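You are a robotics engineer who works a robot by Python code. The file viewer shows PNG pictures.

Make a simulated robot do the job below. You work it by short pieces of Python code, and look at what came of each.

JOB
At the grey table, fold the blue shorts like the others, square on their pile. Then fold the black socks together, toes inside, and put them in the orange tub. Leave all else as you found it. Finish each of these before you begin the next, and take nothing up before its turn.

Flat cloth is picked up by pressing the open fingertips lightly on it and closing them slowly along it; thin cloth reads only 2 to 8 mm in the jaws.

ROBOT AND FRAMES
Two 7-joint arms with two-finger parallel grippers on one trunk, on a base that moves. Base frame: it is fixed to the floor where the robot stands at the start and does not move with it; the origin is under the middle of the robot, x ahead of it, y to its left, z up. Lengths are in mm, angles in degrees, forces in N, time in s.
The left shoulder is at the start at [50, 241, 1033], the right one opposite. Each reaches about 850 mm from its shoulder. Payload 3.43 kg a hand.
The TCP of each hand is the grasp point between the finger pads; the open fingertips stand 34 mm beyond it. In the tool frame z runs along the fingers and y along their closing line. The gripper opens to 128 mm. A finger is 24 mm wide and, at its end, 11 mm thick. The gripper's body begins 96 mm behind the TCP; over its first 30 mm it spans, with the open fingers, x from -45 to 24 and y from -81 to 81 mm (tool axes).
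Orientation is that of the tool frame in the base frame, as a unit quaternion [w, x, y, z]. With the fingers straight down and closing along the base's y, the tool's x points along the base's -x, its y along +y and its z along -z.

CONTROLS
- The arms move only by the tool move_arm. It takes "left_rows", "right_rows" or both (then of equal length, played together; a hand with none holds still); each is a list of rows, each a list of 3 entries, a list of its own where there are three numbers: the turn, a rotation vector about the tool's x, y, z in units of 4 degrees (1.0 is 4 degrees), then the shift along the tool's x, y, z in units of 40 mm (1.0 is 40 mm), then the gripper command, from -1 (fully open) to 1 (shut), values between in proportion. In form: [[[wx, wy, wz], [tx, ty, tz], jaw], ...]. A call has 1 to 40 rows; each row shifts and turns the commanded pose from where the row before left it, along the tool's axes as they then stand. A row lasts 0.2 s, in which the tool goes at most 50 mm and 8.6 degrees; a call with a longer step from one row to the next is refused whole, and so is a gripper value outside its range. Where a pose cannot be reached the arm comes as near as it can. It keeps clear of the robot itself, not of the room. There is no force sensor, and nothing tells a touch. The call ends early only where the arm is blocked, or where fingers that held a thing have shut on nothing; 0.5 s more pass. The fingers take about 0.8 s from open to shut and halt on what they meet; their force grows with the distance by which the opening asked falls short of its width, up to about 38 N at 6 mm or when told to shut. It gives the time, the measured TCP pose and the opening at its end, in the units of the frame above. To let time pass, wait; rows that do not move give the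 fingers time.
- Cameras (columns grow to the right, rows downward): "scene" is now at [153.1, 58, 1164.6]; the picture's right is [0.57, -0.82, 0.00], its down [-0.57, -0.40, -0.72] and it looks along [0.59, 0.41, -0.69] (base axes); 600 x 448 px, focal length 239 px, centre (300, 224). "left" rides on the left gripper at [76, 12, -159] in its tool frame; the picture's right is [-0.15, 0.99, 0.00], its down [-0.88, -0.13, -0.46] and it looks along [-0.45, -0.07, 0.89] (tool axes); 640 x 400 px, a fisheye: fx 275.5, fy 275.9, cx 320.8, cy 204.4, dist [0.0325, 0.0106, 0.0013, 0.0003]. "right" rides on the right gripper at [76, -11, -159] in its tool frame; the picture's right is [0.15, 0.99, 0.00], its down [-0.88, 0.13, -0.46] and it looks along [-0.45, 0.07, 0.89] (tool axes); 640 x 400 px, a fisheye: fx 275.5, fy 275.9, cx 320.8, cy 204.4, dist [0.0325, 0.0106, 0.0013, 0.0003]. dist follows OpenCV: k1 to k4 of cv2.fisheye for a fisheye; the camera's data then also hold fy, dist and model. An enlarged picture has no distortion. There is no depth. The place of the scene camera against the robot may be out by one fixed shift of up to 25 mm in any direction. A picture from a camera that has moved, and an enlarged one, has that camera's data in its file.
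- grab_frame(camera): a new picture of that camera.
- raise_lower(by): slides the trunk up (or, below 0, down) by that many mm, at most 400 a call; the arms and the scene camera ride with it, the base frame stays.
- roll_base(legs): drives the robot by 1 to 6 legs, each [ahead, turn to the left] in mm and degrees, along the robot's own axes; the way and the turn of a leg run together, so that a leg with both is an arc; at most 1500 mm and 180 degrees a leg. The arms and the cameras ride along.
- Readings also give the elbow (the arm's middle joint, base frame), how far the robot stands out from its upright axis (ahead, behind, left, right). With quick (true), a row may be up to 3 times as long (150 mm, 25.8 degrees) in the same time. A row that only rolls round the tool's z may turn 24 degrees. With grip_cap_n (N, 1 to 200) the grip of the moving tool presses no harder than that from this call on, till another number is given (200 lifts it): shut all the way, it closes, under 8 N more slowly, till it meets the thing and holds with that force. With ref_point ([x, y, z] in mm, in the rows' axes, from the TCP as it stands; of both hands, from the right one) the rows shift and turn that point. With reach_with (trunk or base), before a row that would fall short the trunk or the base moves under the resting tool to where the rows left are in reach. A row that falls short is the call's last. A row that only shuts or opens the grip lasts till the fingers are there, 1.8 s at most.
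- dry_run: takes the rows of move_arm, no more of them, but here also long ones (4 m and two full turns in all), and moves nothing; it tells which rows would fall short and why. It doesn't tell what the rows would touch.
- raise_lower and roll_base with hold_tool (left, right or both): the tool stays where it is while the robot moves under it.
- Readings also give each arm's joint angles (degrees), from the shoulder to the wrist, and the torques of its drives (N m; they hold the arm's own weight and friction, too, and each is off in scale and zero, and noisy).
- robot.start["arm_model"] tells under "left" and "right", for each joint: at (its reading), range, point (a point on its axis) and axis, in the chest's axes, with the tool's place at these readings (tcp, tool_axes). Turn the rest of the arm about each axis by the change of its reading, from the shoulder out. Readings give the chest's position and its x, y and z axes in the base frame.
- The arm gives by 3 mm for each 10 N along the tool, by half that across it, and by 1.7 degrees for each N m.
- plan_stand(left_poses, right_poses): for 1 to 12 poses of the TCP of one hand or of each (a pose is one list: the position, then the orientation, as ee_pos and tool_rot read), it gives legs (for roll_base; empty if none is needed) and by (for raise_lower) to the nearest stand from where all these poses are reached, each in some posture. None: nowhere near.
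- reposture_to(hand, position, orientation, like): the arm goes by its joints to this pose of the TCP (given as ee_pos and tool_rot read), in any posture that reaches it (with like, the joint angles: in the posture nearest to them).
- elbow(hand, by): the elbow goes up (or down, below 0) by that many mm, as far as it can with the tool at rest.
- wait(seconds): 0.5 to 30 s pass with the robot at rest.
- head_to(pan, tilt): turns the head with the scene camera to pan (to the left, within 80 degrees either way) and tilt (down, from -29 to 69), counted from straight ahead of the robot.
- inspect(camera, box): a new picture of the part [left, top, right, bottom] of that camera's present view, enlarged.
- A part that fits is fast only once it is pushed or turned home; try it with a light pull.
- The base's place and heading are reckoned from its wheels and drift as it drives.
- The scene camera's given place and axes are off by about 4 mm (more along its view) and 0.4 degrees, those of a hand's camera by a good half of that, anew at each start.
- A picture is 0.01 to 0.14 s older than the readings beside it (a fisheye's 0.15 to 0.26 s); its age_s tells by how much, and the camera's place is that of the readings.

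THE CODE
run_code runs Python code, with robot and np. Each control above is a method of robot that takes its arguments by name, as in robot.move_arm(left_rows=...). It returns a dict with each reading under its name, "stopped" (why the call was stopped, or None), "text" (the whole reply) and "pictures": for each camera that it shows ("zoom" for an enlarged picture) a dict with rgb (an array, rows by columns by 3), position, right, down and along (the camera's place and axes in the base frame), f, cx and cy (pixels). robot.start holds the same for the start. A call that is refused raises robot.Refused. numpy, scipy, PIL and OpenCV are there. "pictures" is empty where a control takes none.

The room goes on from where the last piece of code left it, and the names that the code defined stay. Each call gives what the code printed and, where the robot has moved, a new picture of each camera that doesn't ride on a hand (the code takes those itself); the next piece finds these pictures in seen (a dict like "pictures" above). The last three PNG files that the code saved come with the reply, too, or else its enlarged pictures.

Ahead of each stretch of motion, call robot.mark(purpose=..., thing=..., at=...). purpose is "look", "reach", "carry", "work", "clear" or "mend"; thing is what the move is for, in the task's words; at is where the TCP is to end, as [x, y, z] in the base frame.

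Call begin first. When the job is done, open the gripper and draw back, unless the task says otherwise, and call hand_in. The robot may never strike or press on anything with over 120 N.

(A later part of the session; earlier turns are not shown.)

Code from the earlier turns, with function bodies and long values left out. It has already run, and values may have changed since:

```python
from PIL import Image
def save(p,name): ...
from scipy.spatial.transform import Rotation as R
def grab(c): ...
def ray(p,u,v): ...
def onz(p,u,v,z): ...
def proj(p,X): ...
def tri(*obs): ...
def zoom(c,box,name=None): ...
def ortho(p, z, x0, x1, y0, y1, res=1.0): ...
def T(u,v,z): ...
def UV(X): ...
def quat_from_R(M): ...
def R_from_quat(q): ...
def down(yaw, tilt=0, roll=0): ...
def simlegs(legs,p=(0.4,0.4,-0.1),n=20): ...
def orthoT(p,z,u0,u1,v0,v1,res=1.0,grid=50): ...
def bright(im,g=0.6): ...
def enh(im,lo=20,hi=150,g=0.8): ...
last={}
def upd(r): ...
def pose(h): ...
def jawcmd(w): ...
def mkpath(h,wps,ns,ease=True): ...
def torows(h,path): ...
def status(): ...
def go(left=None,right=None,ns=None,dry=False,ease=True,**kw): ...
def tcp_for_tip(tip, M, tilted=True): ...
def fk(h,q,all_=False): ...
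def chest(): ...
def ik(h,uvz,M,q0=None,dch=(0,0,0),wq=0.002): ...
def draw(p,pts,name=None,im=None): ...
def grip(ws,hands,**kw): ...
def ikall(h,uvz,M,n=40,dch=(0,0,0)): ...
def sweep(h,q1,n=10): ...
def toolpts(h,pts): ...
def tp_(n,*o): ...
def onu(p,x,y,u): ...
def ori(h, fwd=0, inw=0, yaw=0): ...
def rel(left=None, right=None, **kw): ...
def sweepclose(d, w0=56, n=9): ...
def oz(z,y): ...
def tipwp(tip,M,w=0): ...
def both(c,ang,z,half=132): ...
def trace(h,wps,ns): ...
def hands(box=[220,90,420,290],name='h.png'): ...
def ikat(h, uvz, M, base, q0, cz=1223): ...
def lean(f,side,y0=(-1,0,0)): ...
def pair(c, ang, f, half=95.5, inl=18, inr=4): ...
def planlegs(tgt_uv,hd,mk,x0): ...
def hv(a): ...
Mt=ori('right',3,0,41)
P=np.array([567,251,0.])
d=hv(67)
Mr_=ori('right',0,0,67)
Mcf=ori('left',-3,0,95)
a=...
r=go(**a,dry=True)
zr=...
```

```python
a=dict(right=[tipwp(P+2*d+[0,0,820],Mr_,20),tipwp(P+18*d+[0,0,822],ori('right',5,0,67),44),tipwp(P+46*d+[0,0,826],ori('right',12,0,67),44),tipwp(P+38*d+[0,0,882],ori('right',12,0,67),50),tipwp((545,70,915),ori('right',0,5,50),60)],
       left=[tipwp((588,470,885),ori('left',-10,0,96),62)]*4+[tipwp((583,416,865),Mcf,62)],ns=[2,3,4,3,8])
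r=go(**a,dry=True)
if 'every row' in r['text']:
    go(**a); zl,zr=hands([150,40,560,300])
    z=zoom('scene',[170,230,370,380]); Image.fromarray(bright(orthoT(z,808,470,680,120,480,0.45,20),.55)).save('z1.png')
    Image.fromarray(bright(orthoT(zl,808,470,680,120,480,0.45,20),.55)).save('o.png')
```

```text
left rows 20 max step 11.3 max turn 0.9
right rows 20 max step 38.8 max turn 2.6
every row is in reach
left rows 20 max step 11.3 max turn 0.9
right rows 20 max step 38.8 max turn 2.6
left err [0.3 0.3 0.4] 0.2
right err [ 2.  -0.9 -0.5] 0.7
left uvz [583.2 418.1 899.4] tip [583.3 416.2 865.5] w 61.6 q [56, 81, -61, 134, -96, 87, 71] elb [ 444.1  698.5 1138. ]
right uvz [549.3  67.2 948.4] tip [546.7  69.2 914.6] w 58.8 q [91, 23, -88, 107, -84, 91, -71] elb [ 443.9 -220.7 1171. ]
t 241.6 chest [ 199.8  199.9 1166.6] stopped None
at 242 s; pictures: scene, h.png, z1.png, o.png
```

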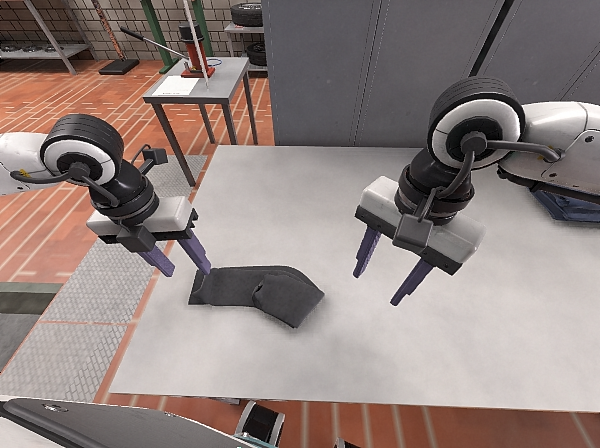

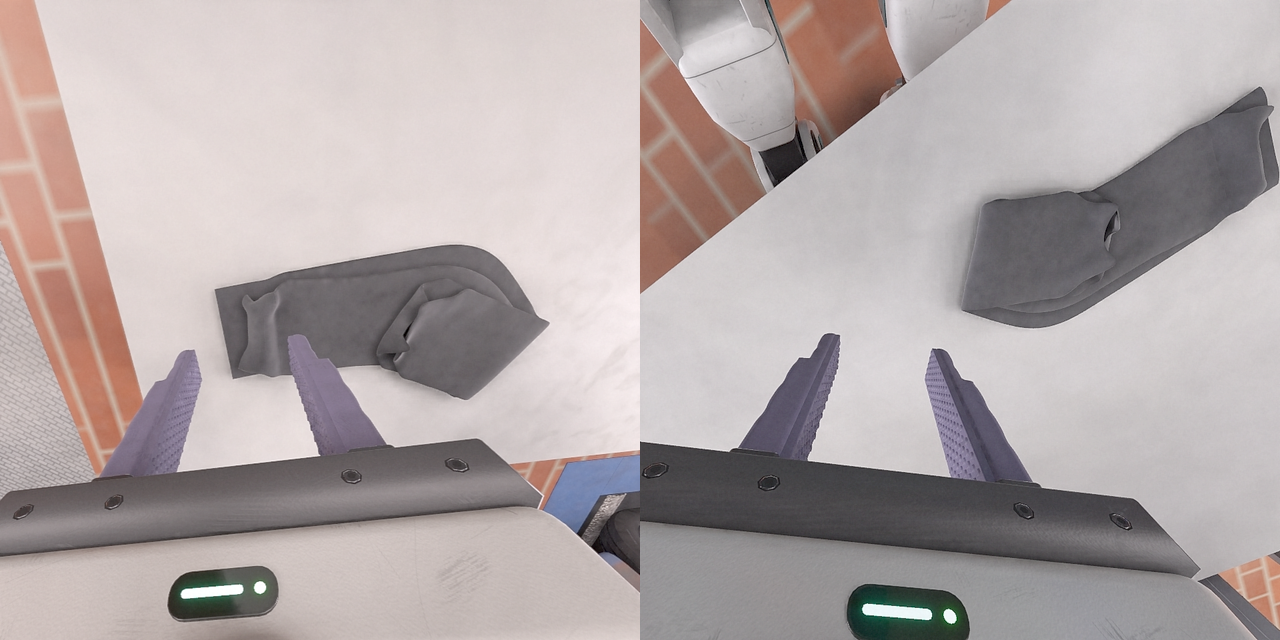

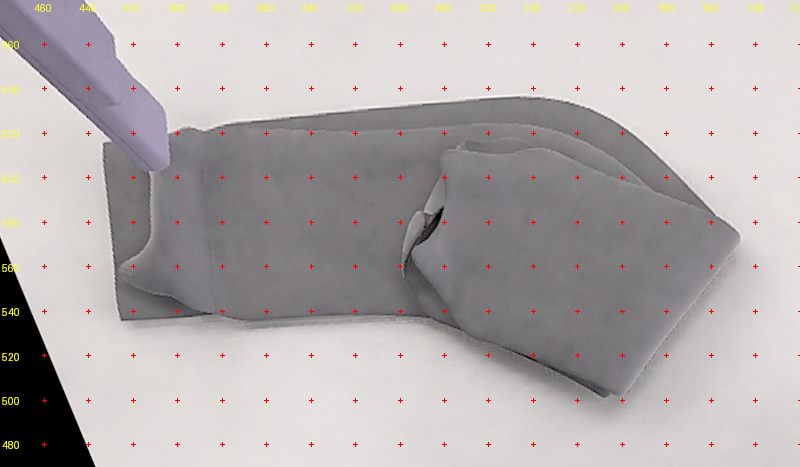

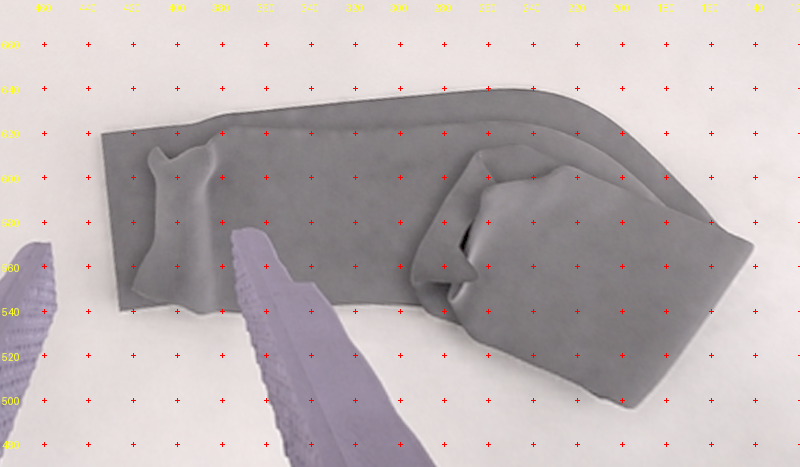

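```python
robot.mark(purpose="reach",thing="cuffs of both socks",at=list(T(579,411,835)))
Rpark=ori('right',10,5,20)
go(left=[tipwp((579,411,814),Mcf,62),tipwp((579,411,801.3),Mcf,62)],right=[tipwp((535,0,940),ori('right',6,5,32),60),tipwp((530,-40,955),Rpark,60)],ns=[4,3])
rel(left=sweepclose(-26*hv(95)+[0,0,-1],62,10))
zl=zoom('left',[180,60,520,290]); Image.fromarray(bright(zl['rgb'],.6)).save('h.png')
```

```text
left rows 7 max step 17.5 max turn 0.1
right rows 7 max step 25.6 max turn 4.9
left err [-0.2 -0.2  1.1] 0.4
right err [-1.   0.5  0.2] 0.5
left uvz [578.6 412.5 836.4] tip [578.8 410.5 802.5] w 61.2 q [51, 79, -70, 132, -107, 78, 73] elb [ 449.7  693.9 1123. ]
right uvz [524.5 -44.3 988.6] tip [529.2 -39.4 955.3] w 58.8 q [92, 52, -82, 126, -86, 86, -51] elb [ 324.6 -324.1 1178. ]
t 243.3 chest [ 199.7  199.8 1166.9] stopped None
left uvz [580.9 387.  837.1] tip [581.3 385.2 803.2] w 7.7 q [52, 73, -70, 132, -108, 82, 78] elb [ 470.4  678.6 1106. ]
right uvz [524.3 -44.2 988.3] tip [528.9 -39.4 955. ] w 58.8 q [92, 52, -82, 126, -85, 86, -51] elb [ 324.6 -324.1 1178. ]
t 246.3 chest [ 199.6  199.8 1166.8] stopped None
at 246 s; pictures: scene, h.png
```

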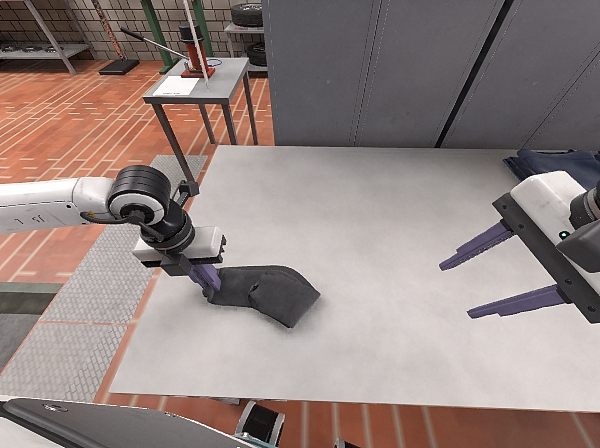

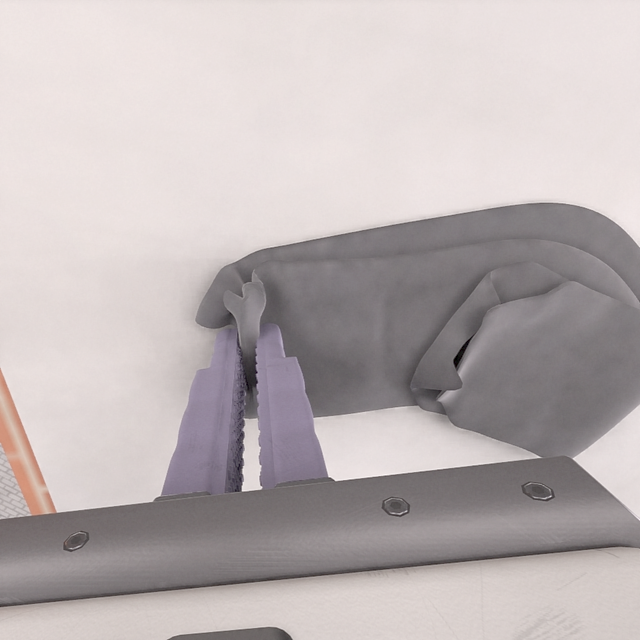

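```python
robot.mark(purpose="work",thing="cuffs of both socks",at=list(T(556,238,862)))
a=dict(left=[tipwp((581,360,858),ori('left',-2,0,92)),tipwp((581,303,880),ori('left',0,0,84)),tipwp((564,258,864),ori('left',0,0,75)),tipwp((556,238,828),ori('left',0,0,69))],ns=[4,4,4,4])
r=go(**a,dry=True)
if 'every row' in r['text']:
    go(**a); zl=zoom('left',[130,60,520,290]); zr=zoom('right',[300,0,560,220])
    Image.fromarray(np.hstack([bright(zl['rgb'],.6),bright(zr['rgb'],.6)])).save('h.png')
    z=zoom('scene',[215,240,345,345]); Image.fromarray(bright(z['rgb'],.55)).save('z1.png')
```

```text
left rows 16 max step 20.2 max turn 2.3
every row is in reach
left rows 16 max step 20.2 max turn 2.3
left err [ 0.  -0.8 -3.3] 0.4
left uvz [556.  237.2 858.7] tip [555.8 237.3 824.7] w 7.3 q [63, 39, -76, 125, -109, 99, 76] elb [ 576.1  534.3 1055. ]
right uvz [524.6 -44.1 988.3] tip [529.3 -39.3 955. ] w 58.8 q [92, 52, -82, 126, -86, 86, -51] elb [ 324.6 -324.1 1178. ]
t 250.0 chest [ 199.9  199.8 1167.1] stopped None
at 250 s; pictures: scene, h.png, z1.png
```

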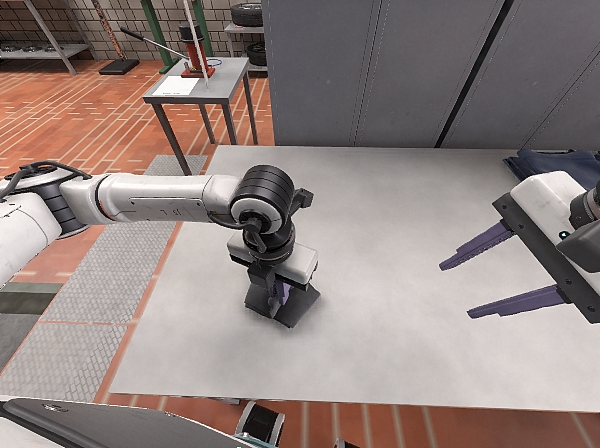

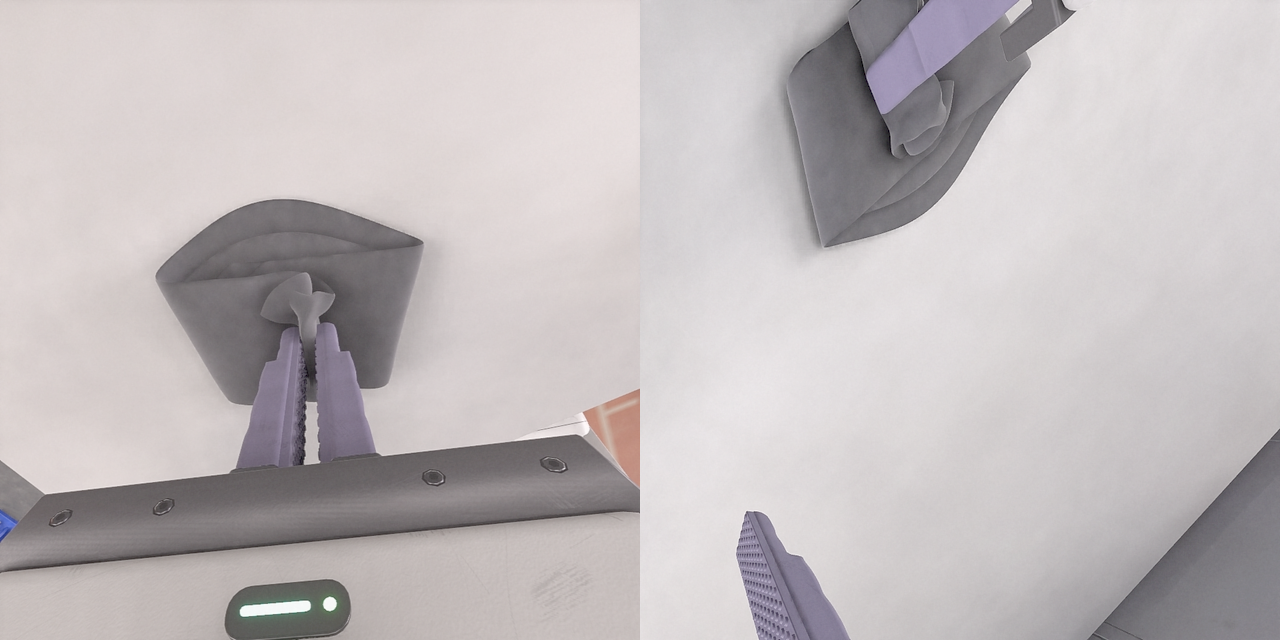

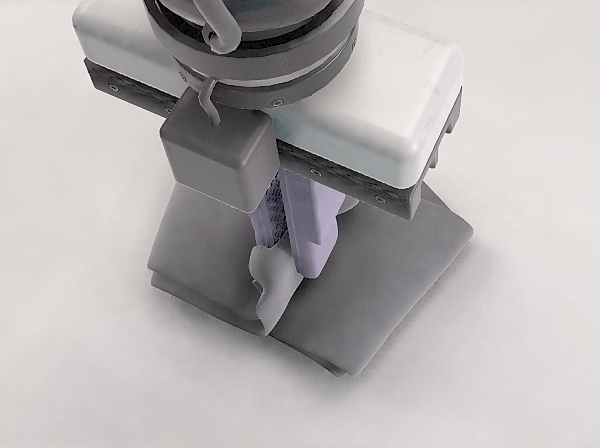

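```python
P=np.array([556,238,0.]); d=-hv(69); Ml_=ori('left',0,0,69)
a=dict(left=[tipwp(P+2*d+[0,0,827],Ml_,20),tipwp(P+18*d+[0,0,826],Ml_,44),tipwp(P+62*d+[0,0,826],Ml_,44),tipwp(P+58*d+[0,0,880],Ml_,66)],ns=[2,3,6,4])
r=go(**a,dry=True)
if 'every row' in r['text']:
    go(**a); zl=zoom('left',[100,60,490,290]); zr=zoom('right',[320,0,520,170])
    Image.fromarray(np.hstack([bright(zl['rgb'],.6),bright(zr['rgb'],.6)])).save('h.png')
    z=zoom('scene',[215,240,345,345]); Image.fromarray(bright(z['rgb'],.55)).save('z1.png')
    Image.fromarray(bright(orthoT(zl,815,470,680,120,360,0.4,20),.55)).save('o.png')
```

```text
left rows 15 max step 18.6 max turn 0.2
every row is in reach
left rows 15 max step 18.6 max turn 0.2
left err [-0.3  0.2  0.1] 0.4
left uvz [535.  184.  914.1] tip [535.1 184.1 880.1] w 66.1 q [76, 27, -79, 123, -99, 100, 87] elb [ 609.8  470.8 1100. ]
right uvz [524.6 -44.1 988.3] tip [529.3 -39.3 955. ] w 58.8 q [92, 52, -82, 126, -85, 86, -51] elb [ 324.6 -324.1 1178. ]
t 253.4 chest [ 199.9  199.9 1166.4] stopped None
at 253 s; pictures: scene, h.png, z1.png, o.png
```

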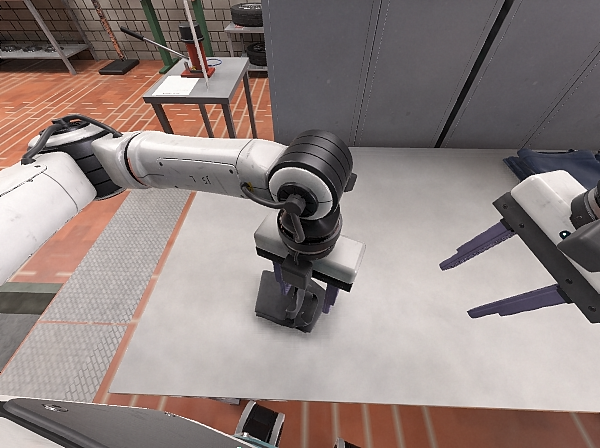

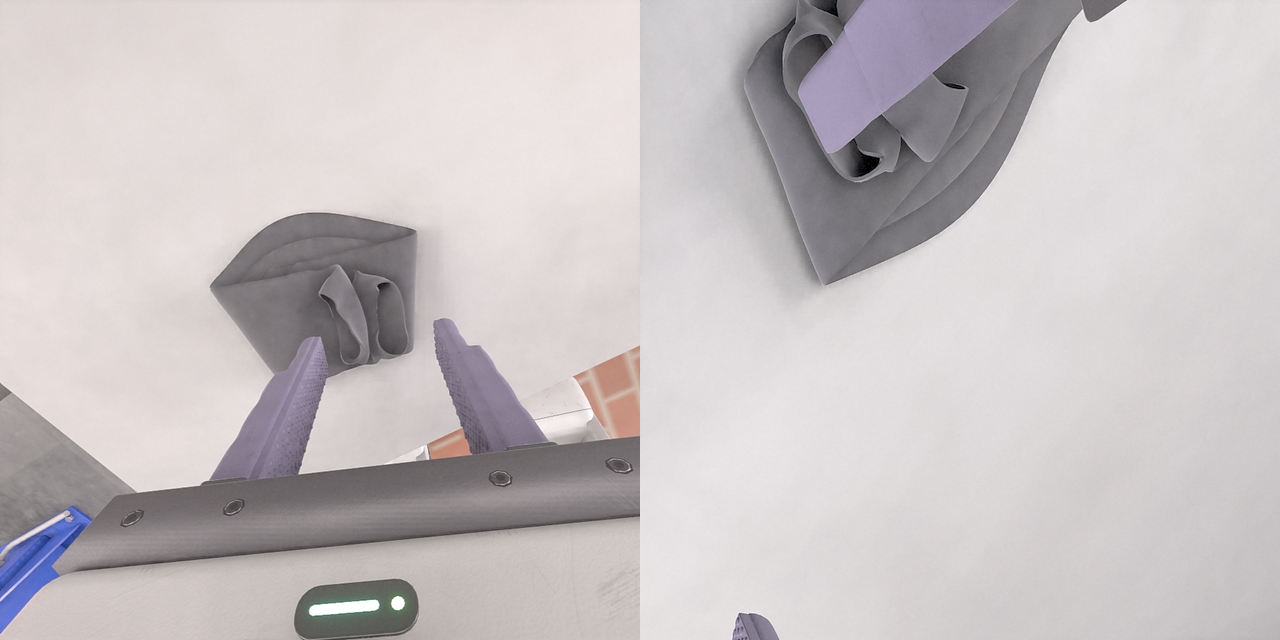

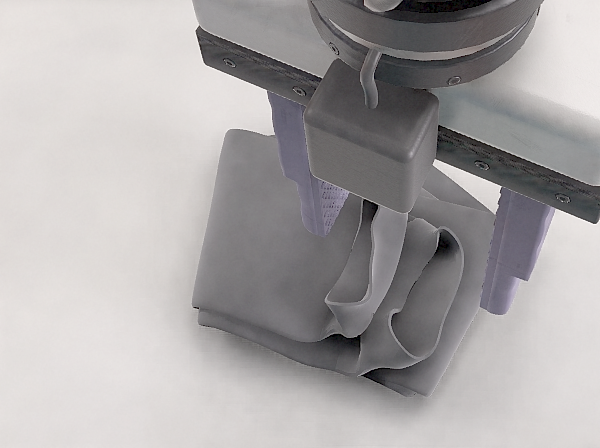

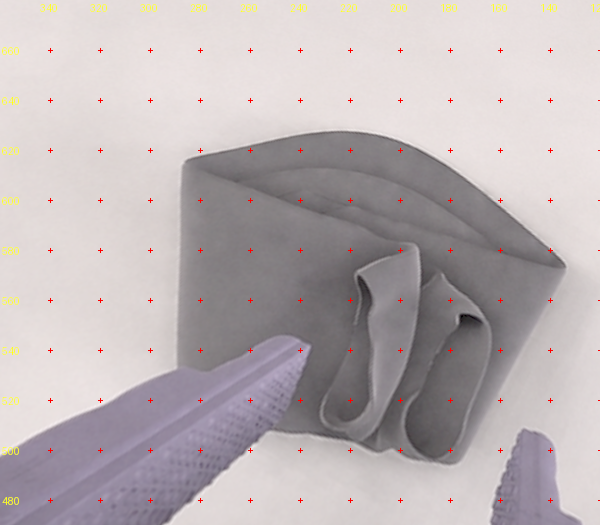

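```python
robot.mark(purpose="reach",thing="folded black socks",at=list(T(562,273,840)))
Mb=ori('left',-8,0,90)
a=dict(left=[tipwp((560,268,865),Mb,60),tipwp((562,271,820),Mb,60),tipwp((562,271,806),Mb,60)],ns=[5,3,2])
r=go(**a,dry=True)
if 'every row' in r['text']:
    go(**a)
    rel(left=sweepclose(-18*hv(90)+[0,0,-2],60,9))
    zl=zoom('left',[130,60,520,290]); zr=zoom('right',[320,0,520,170])
    Image.fromarray(np.hstack([bright(zl['rgb'],.6),bright(zr['rgb'],.6)])).save('h.png')
```

```text
left rows 10 max step 27.0 max turn 4.5
every row is in reach
left rows 10 max step 27.0 max turn 4.5
left err [-0.5 -0.   1.8] 0.6
left uvz [561.5 275.7 841.5] tip [561.4 270.7 807.9] w 60.5 q [60, 55, -78, 131, -110, 83, 89] elb [ 538.   610.4 1074. ]
right uvz [524.4 -44.  988.3] tip [529.  -39.2 955. ] w 58.8 q [92, 52, -82, 126, -85, 86, -51] elb [ 324.6 -324.1 1178. ]
t 255.9 chest [ 199.5  199.9 1166.5] stopped None
left uvz [561.8 258.8 843.6] tip [561.9 254.  809.9] w 8.8 q [61, 51, -78, 130, -111, 85, 91] elb [ 549.4  591.4 1068. ]
right uvz [524.5 -44.1 988.5] tip [529.3 -39.3 955.2] w 58.8 q [92, 52, -82, 126, -85, 86, -51] elb [ 325.9 -323.5 1178. ]
t 258.6 chest [ 198.9  200.1 1166.5] stopped None
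at 259 s; pictures: scene, h.png
```

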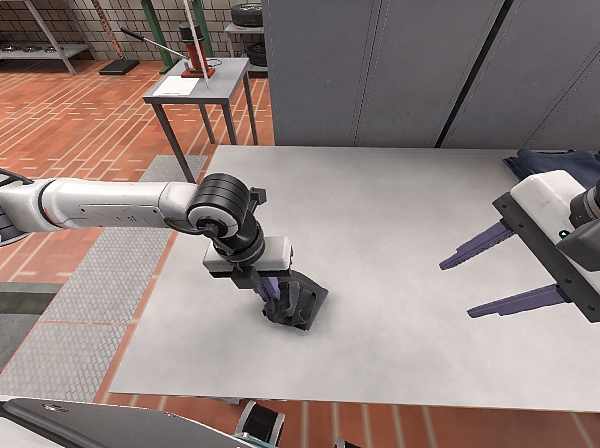

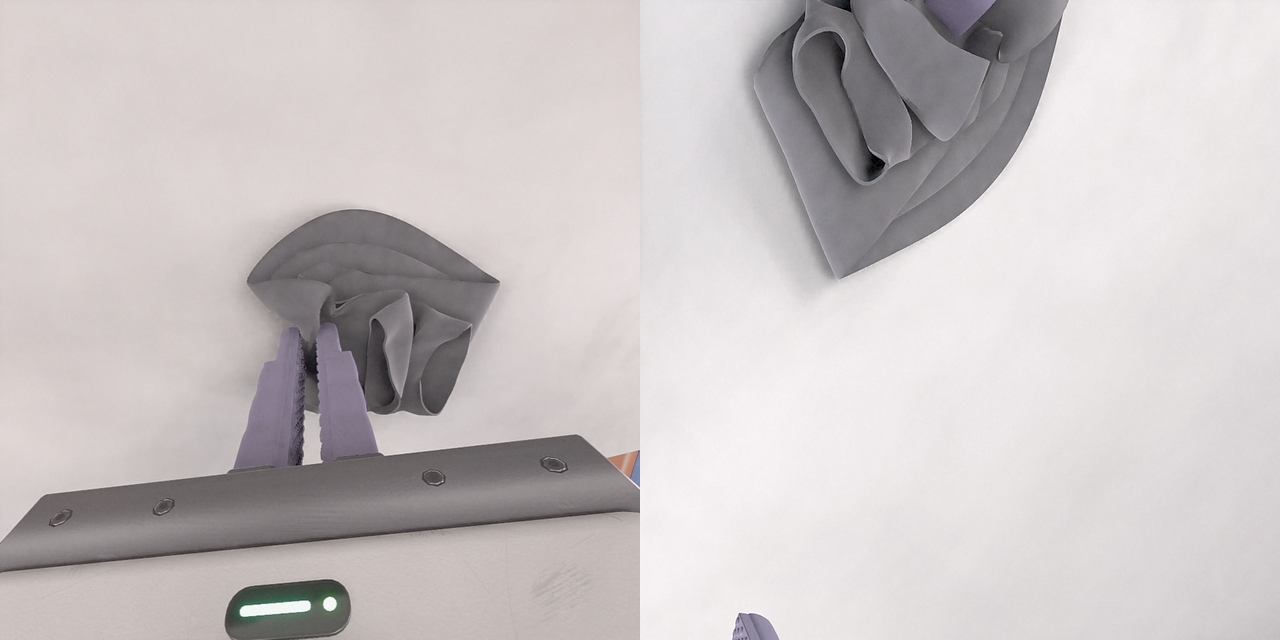

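```python
robot.mark(purpose="carry",thing="folded black socks",at=list(T(583,-800,860)))
go(left=[tipwp((560,245,870),ori('left',-6,0,90)),tipwp((560,245,925),ori('left',-4,0,90))],ns=[4,4])
zl=zoom('left',[180,60,460,290]); zr=zoom('right',[320,0,560,170])
Image.fromarray(np.hstack([bright(zl['rgb'],.6),bright(zr['rgb'],.6)])).save('h.png')
z=zoom('scene',[205,205,345,345]); Image.fromarray(bright(z['rgb'],.55)).save('z1.png')
```

```text
left rows 8 max step 20.1 max turn 0.5
left err [ 0.3 -1.  -6.2] 0.6
left uvz [560.3 246.4 952.7] tip [559.9 244.1 918.8] w 8.0 q [76, 44, -70, 129, -92, 100, 99] elb [ 585.6  554.1 1115. ]
right uvz [525.2 -44.3 988.3] tip [529.9 -39.5 955. ] w 58.8 q [92, 52, -82, 126, -85, 86, -51] elb [ 325.9 -323.5 1178. ]
t 260.4 chest [ 199.8  199.7 1166.7] stopped None
at 261 s; pictures: scene, h.png, z1.png
```

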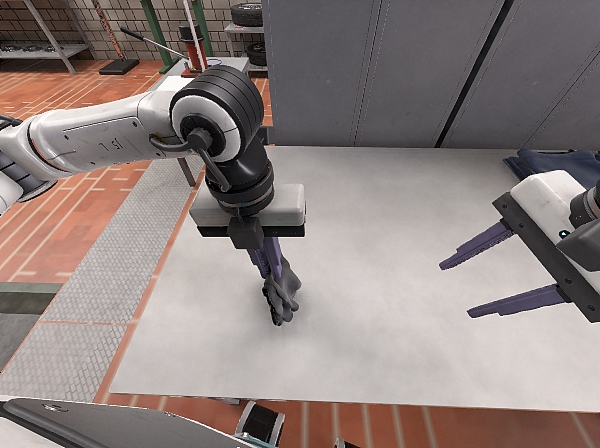

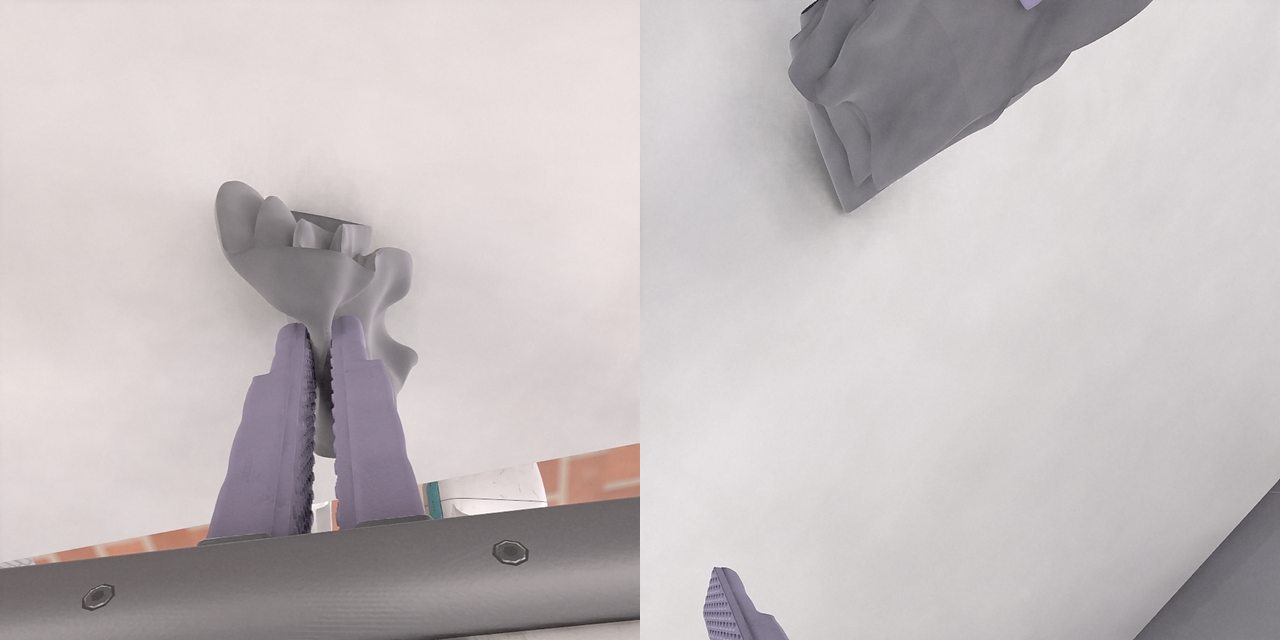

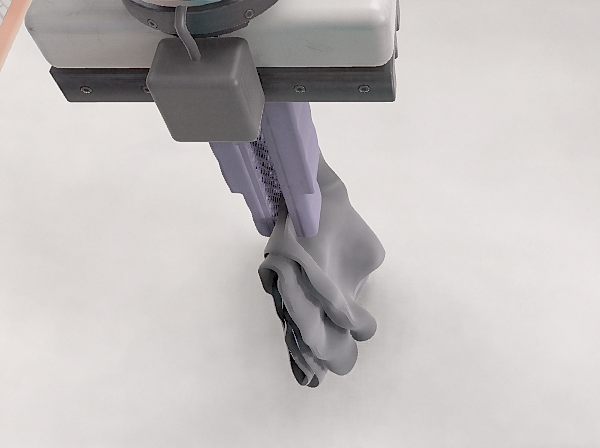

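```python
a=dict(left=[tipwp((590,370,1030),ori('left',-12,-8,90))],ns=[8])
r=go(**a,dry=True)
if 'every row' in r['text']:
    go(**a)
    zl=zoom('left',[180,60,460,290]); Image.fromarray(bright(zl['rgb'],.6)).save('h.png')
    z=zoom('scene',[60,90,260,290]); Image.fromarray(bright(z['rgb'],.55)).save('z1.png')
p0=last['robot x, y, heading']; print(p0)
for t1 in (-75,-80,-85):
    legs=planlegs((155,-560),23.2-42,lambda q:[[-50,t1],[q[0],0],[q[1],23.2-42-p0[2]-t1]],[700,50])
```

```text
left rows 8 max step 32.0 max turn 1.4
every row is in reach
left rows 8 max step 32.0 max turn 1.4
left err [-0.2  0.6  0.1] 0.4
left uvz [ 594.5  377.6 1063. ] tip [ 589.8  370.6 1030.1] w 8.0 q [80, 70, -53, 120, -66, 108, 70] elb [ 502.1  663.9 1157. ]
right uvz [525.2 -44.2 988.3] tip [529.8 -39.3 955. ] w 58.8 q [92, 52, -82, 126, -85, 86, -51] elb [ 324.6 -324.1 1178. ]
t 262.6 chest [ 199.9  200.  1166.7] stopped None
[107.6, 261.2, 8.7]
[[-50.0, -75.0], [851.0, 0.0], [-64.0, 48.0]] cost 0.0 max u 393 min axis u 155 end [ 363.1 -453.7  -18.8]
[[-50.0, -80.0], [708.0, 0.0], [99.0, 52.0]] cost 0.0 max u 394 min axis u 119 end [ 363.1 -453.7  -18.8]
[[-50.0, -85.0], [589.0, 0.0], [238.0, 58.0]] cost 0.0 max u 396 min axis u 77 end [ 363.1 -453.7  -18.8]
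at 263 s; pictures: scene, h.png, z1.png
```

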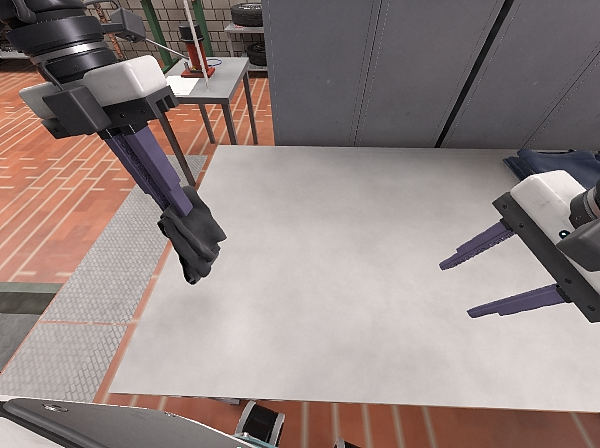

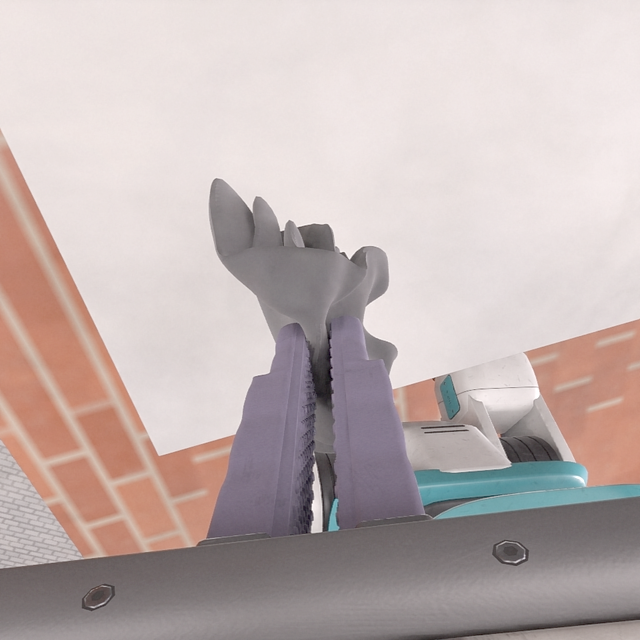

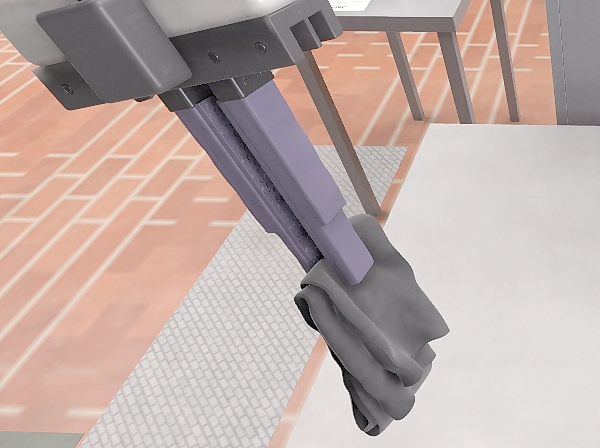

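```python
legs=planlegs((150,-560),23.2-42,lambda q:[[-55,-15],[-20,-62],[q[0],0],[q[1],23.2-42-p0[2]+77]],[700,50])
path=simlegs(legs,p0)
mx=max(UV(np.array([x,y,0])+R.from_euler('z',h,degrees=True).apply([*c,0]))[0] for x,y,h in path[2:] for c in [(145,110),(120,175),(-280,175)])
print(mx)
if mx<368:
    r=upd(robot.roll_base(legs=[[float(round(a_,1)),float(round(t_,1))] for a_,t_ in legs])); status(); print(last['robot x, y, heading'])
    if r['stopped']: print(r['text'])
    upd(robot.head_to(pan=6,tilt=50))
    s10=grab('scene'); L10=grab('left'); save(L10,'h.png')
```

```text
[[-55.0, -15.0], [-20.0, -62.0], [731.0, 0.0], [72.0, 50.0]] cost 0.0 max u 368 min axis u 122 end [ 358.5 -455.6  -18.8]
364.40135750790114
left uvz [ 555.3 -576.3 1062.7] tip [ 548.2 -580.4 1029.7] w 7.7 q [80, 70, -53, 120, -66, 108, 70] elb [ 601.  -278.3 1157. ]
right uvz [ 305.3 -922.5  988.4] tip [ 311.6 -920.2  955.1] w 58.8 q [92, 52, -81, 126, -85, 86, -51] elb [    2.3 -1083.5  1178. ]
t 273.1 chest [ 123.3 -558.9 1166.6] stopped None
[335.6, -465.7, -18.3]
at 274 s; pictures: scene, h.png
```

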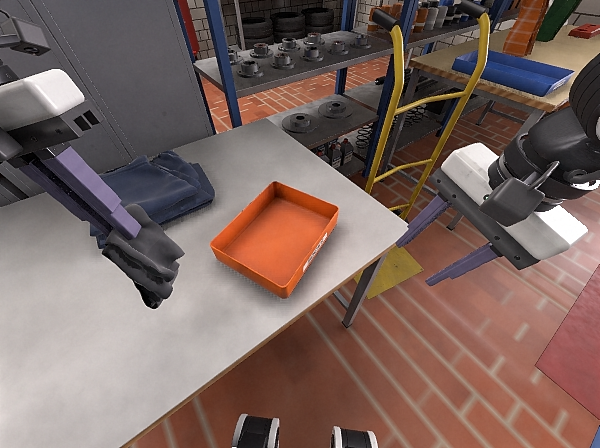

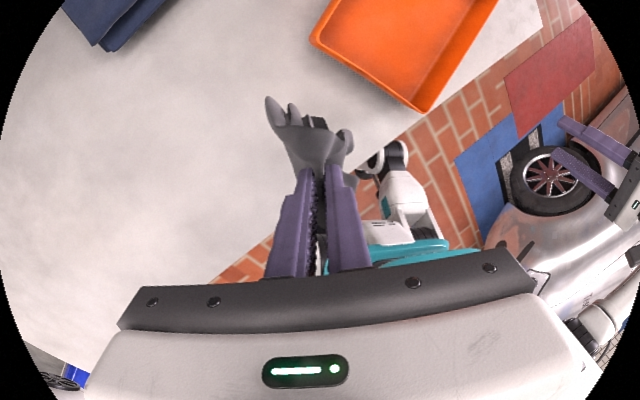

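```python
zt=zoom('scene',[195,170,355,305]); save(zt,'z1.png')
Image.fromarray(np.hstack([orthoT(zt,870,420,800,-1050,-640,0.8),orthoT(L10,870,420,800,-1050,-640,0.8)])).save('o.png')
rim=[UV(onz(s10,*xy,870)) for xy in [(211,243),(276,181),(338,207),(285,290)]]
print(rim,np.mean(rim,0))
tp_('c1',(s10,211,243),(L10,310,40)); tp_('c4',(s10,285,290),(L10,424,113));
```

```text
[array([ 605. , -674.7,  870. ]), array([ 698.8, -894.4,  870. ]), array([ 529.8, -966.5,  870. ]), array([ 424.7, -746. ,  870. ])] [ 564.6 -820.4  870. ]
c1 [ 617.8 -667.5  852.5] [8.0, 8.0]
c4 [ 432.6 -748.3  849.5] [2.0, 2.0]
at 275 s; pictures: z1.png, o.png
```

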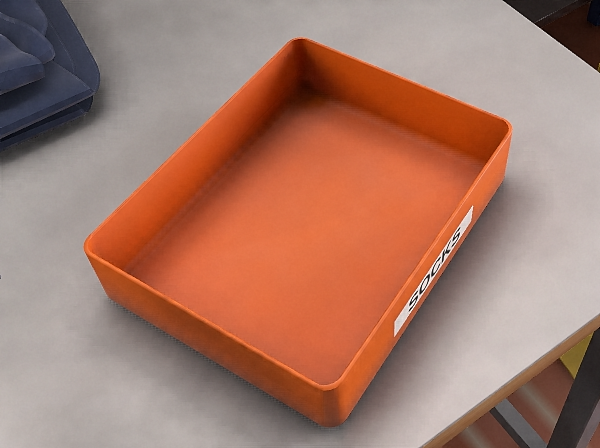

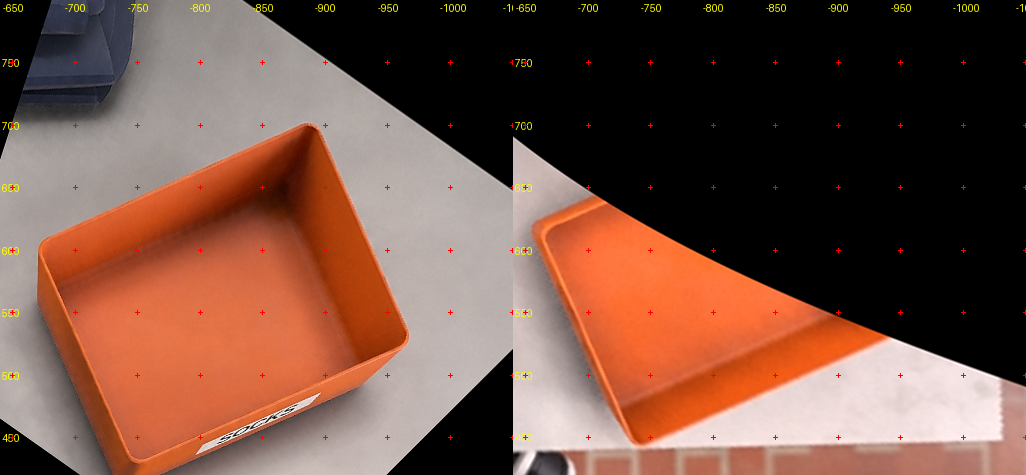

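```python
C=np.array([572,-823,0.]); yw=100; d=hv(yw)
robot.mark(purpose="carry",thing="folded black socks",at=list(T(*(C+44*d+[0,0,855]))))
a=dict(left=[tipwp(C-45*d+[0,0,1015],ori('left',-10,0,92)),tipwp(C-72*d+[0,0,950],ori('left',-8,0,yw)),tipwp(C-55*d+[0,0,905],ori('left',-10,0,yw)),tipwp(C-8*d+[0,0,872],ori('left',-18,0,yw)),tipwp(C+28*d+[0,0,826],ori('left',-28,0,yw))],ns=[10,5,4,4,5])
r=go(**a,dry=True); trace('left',a['left'],a['ns'])
if 'every row' in r['text']:
    go(**a)
    zl=zoom('left',[130,40,520,290]); Image.fromarray(bright(zl['rgb'],.7)).save('h.png')
    zt=zoom('scene',[195,150,355,305]); Image.fromarray(bright(zt['rgb'],.6)).save('z1.png')
```

```text
left rows 28 max step 40.8 max turn 3.1
every row is in reach
left 9 [ 91  20 -70  79 -95 100 101] 0.0 [ 602.9 -539.1 1177.8] wrist [ 578.2 -820.5 1280.9] cam [ 654.6 -831.2 1205.1]
left 14 [  87   15  -75   72 -100   95  106] 0.0 [ 590.7 -563.2 1154.5] wrist [ 578.  -856.9 1217.4] cam [ 654.7 -854.3 1141.1]
left 18 [  81   21  -76   81 -103   90  109] 0.0 [ 601.9 -535.2 1125.4] wrist [ 573.4 -831.  1170.9] cam [ 650.6 -831.  1095.1]
left 22 [  74   35  -76  102 -110   81  116] 0.0 [ 619.5 -456.  1096.3] wrist [ 558.9 -748.7 1128.8] cam [ 637.9 -758.9 1055.6]
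left 27 [  63   48  -77  116 -123   66  120] 0.0 [ 613.3 -377.8 1068.4] wrist [ 545.1 -670.6 1064.4] cam [ 626.2 -693.   996.4]
left rows 28 max step 40.8 max turn 3.1
left err [ 0.3 -0.   0.5] 0.2
left uvz [ 564.7 -779.7  856.5] tip [ 567.6 -795.4  826.5] w 7.3 q [63, 48, -78, 116, -123, 66, 120] elb [ 613.6 -378.3 1070. ]
right uvz [ 305.7 -922.2  988.4] tip [ 312.1 -919.9  955.1] w 58.8 q [92, 52, -82, 126, -86, 86, -51] elb [    2.3 -1083.5  1178. ]
t 280.9 chest [ 123.6 -558.7 1167.5] stopped None
at 281 s; pictures: scene, h.png, z1.png
```

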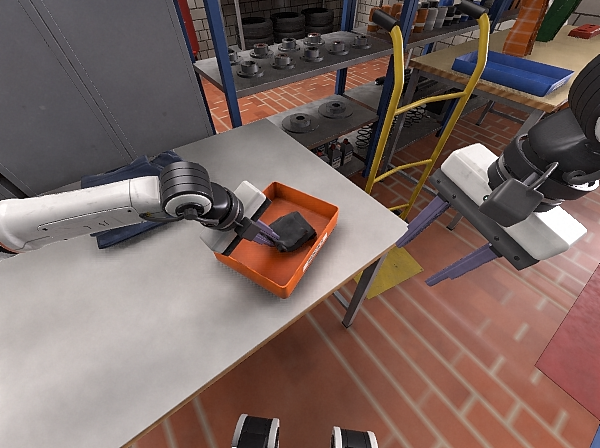

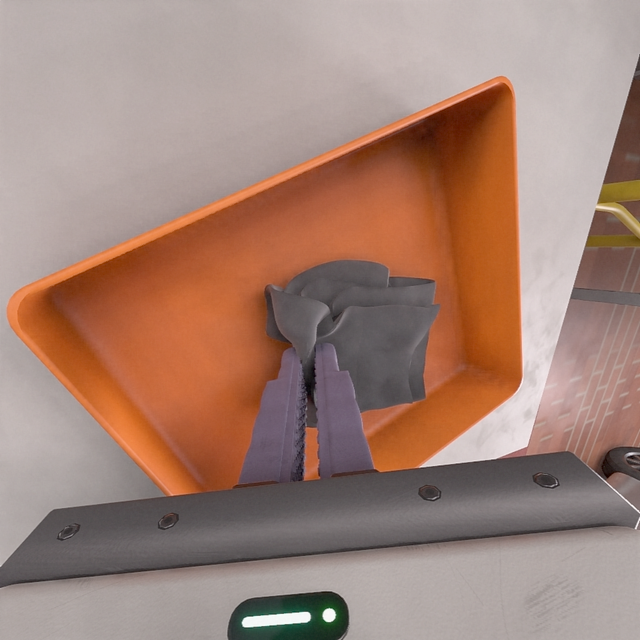

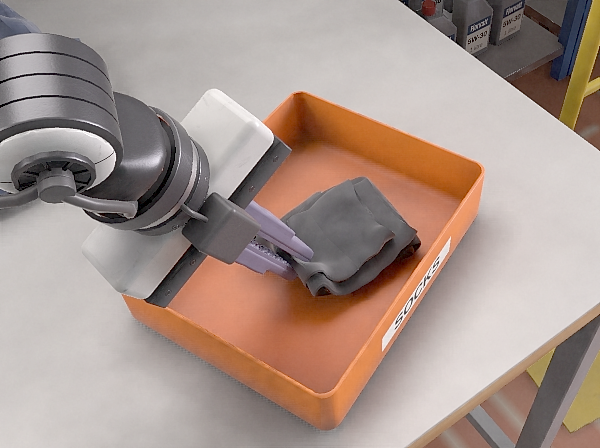

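```python
robot.mark(purpose="clear",thing="folded black socks",at=list(T(560,-640,1040)))
M_=ori('left',-28,0,yw)
a=dict(left=[tipwp(C+31*d+[0,0,827],M_,20),tipwp(C+46*d+[0,0,832],M_,44),tipwp(C+66*d+[0,0,890],ori('left',-24,0,yw),50),tipwp(C+120*d+[0,0,975],ori('left',-15,0,90),100),tipwp((555,-630,1005),ori('left',-10,0,80),128)],ns=[2,4,4,5,5])
r=go(**a,dry=True)
if 'every row' in r['text']:
    go(**a)
    zl=zoom('left',[300,30,520,230]); Image.fromarray(bright(zl['rgb'],.6)).save('h.png')
    zt=zoom('scene',[250,195,330,275]); Image.fromarray(bright(zt['rgb'],.55)).save('z1.png')
```

```text
left rows 20 max step 22.2 max turn 2.7
every row is in reach
left rows 20 max step 22.2 max turn 2.7
left err [ 0.3  0.4 -0.8] 0.2
left uvz [ 556.3 -623.8 1037.7] tip [ 555.4 -629.7 1004.2] w 128.1 q [85, 64, -62, 126, -79, 100, 94] elb [ 612.9 -306.2 1163. ]
right uvz [ 305.7 -922.2  988.4] tip [ 312.  -920.   955.1] w 58.8 q [92, 52, -81, 126, -85, 86, -51] elb [    2.3 -1083.5  1178. ]
t 285.3 chest [ 123.7 -558.7 1166.5] stopped None
at 285 s; pictures: scene, h.png, z1.png
```

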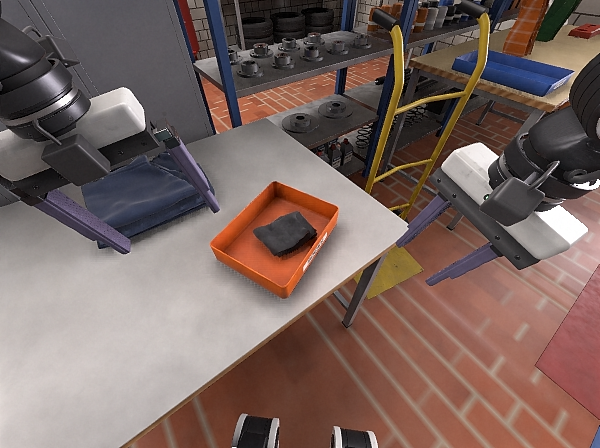

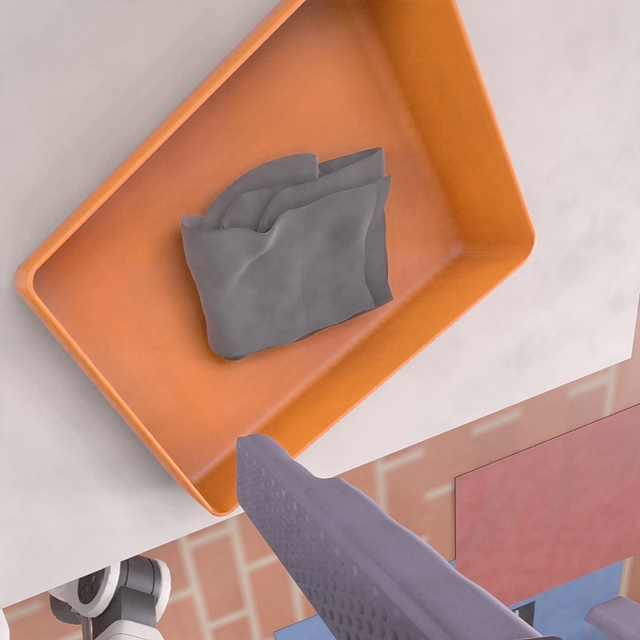

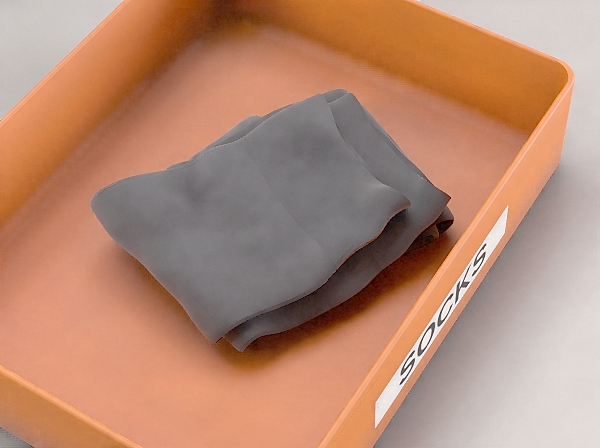

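```python
robot.mark(purpose="clear",thing="folded black socks",at=list(last['right_ee_pos']))
rel(right=[((0,0,0),128)])
z=zoom('scene',[70,135,230,255]); Image.fromarray(bright(z['rgb'],.6)).save('z1.png')
zl=zoom('left',[60,0,330,160]); Image.fromarray(bright(zl['rgb'],.6)).save('h.png')
```

```text
left uvz [ 556.4 -624.4 1037.5] tip [ 555.4 -630.3 1004. ] w 128.1 q [85, 64, -63, 125, -79, 100, 94] elb [ 612.9 -306.2 1163. ]
right uvz [ 305.8 -922.3  988.4] tip [ 312.1 -920.   955.1] w 128.1 q [92, 52, -81, 126, -85, 86, -51] elb [    2.3 -1083.5  1178. ]
t 286.2 chest [ 123.7 -558.8 1166.5] stopped None
at 286 s; pictures: scene, z1.png, h.png
```

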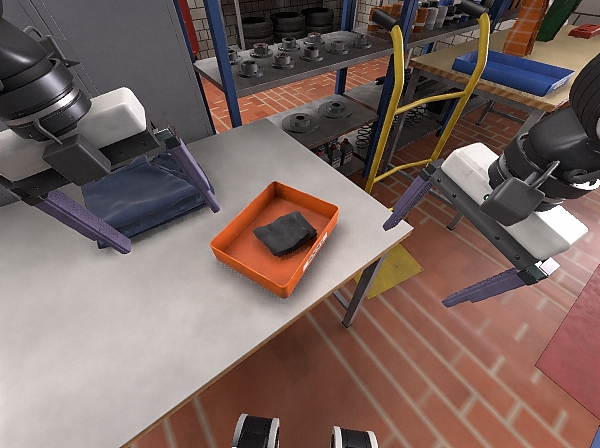

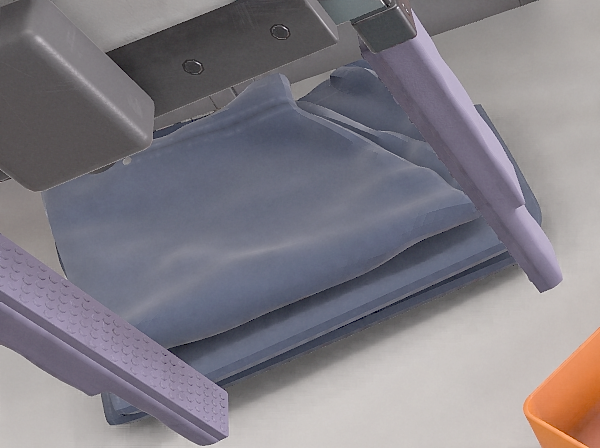

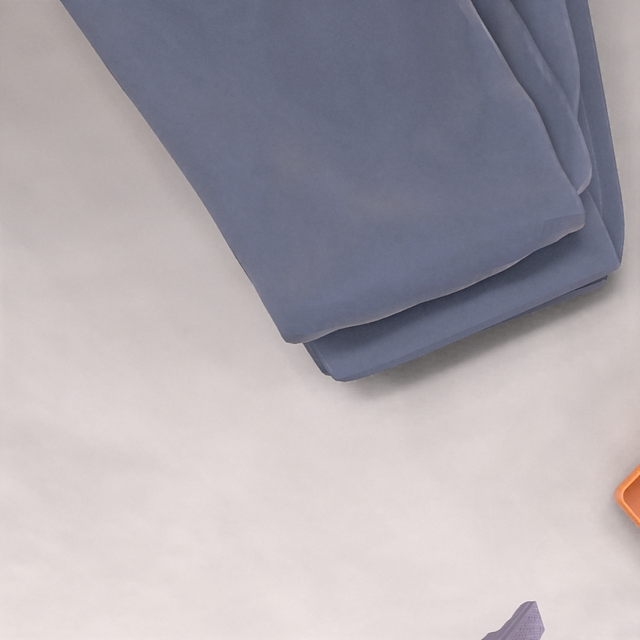

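Request:
hand_in()

```text
Handed in.
```

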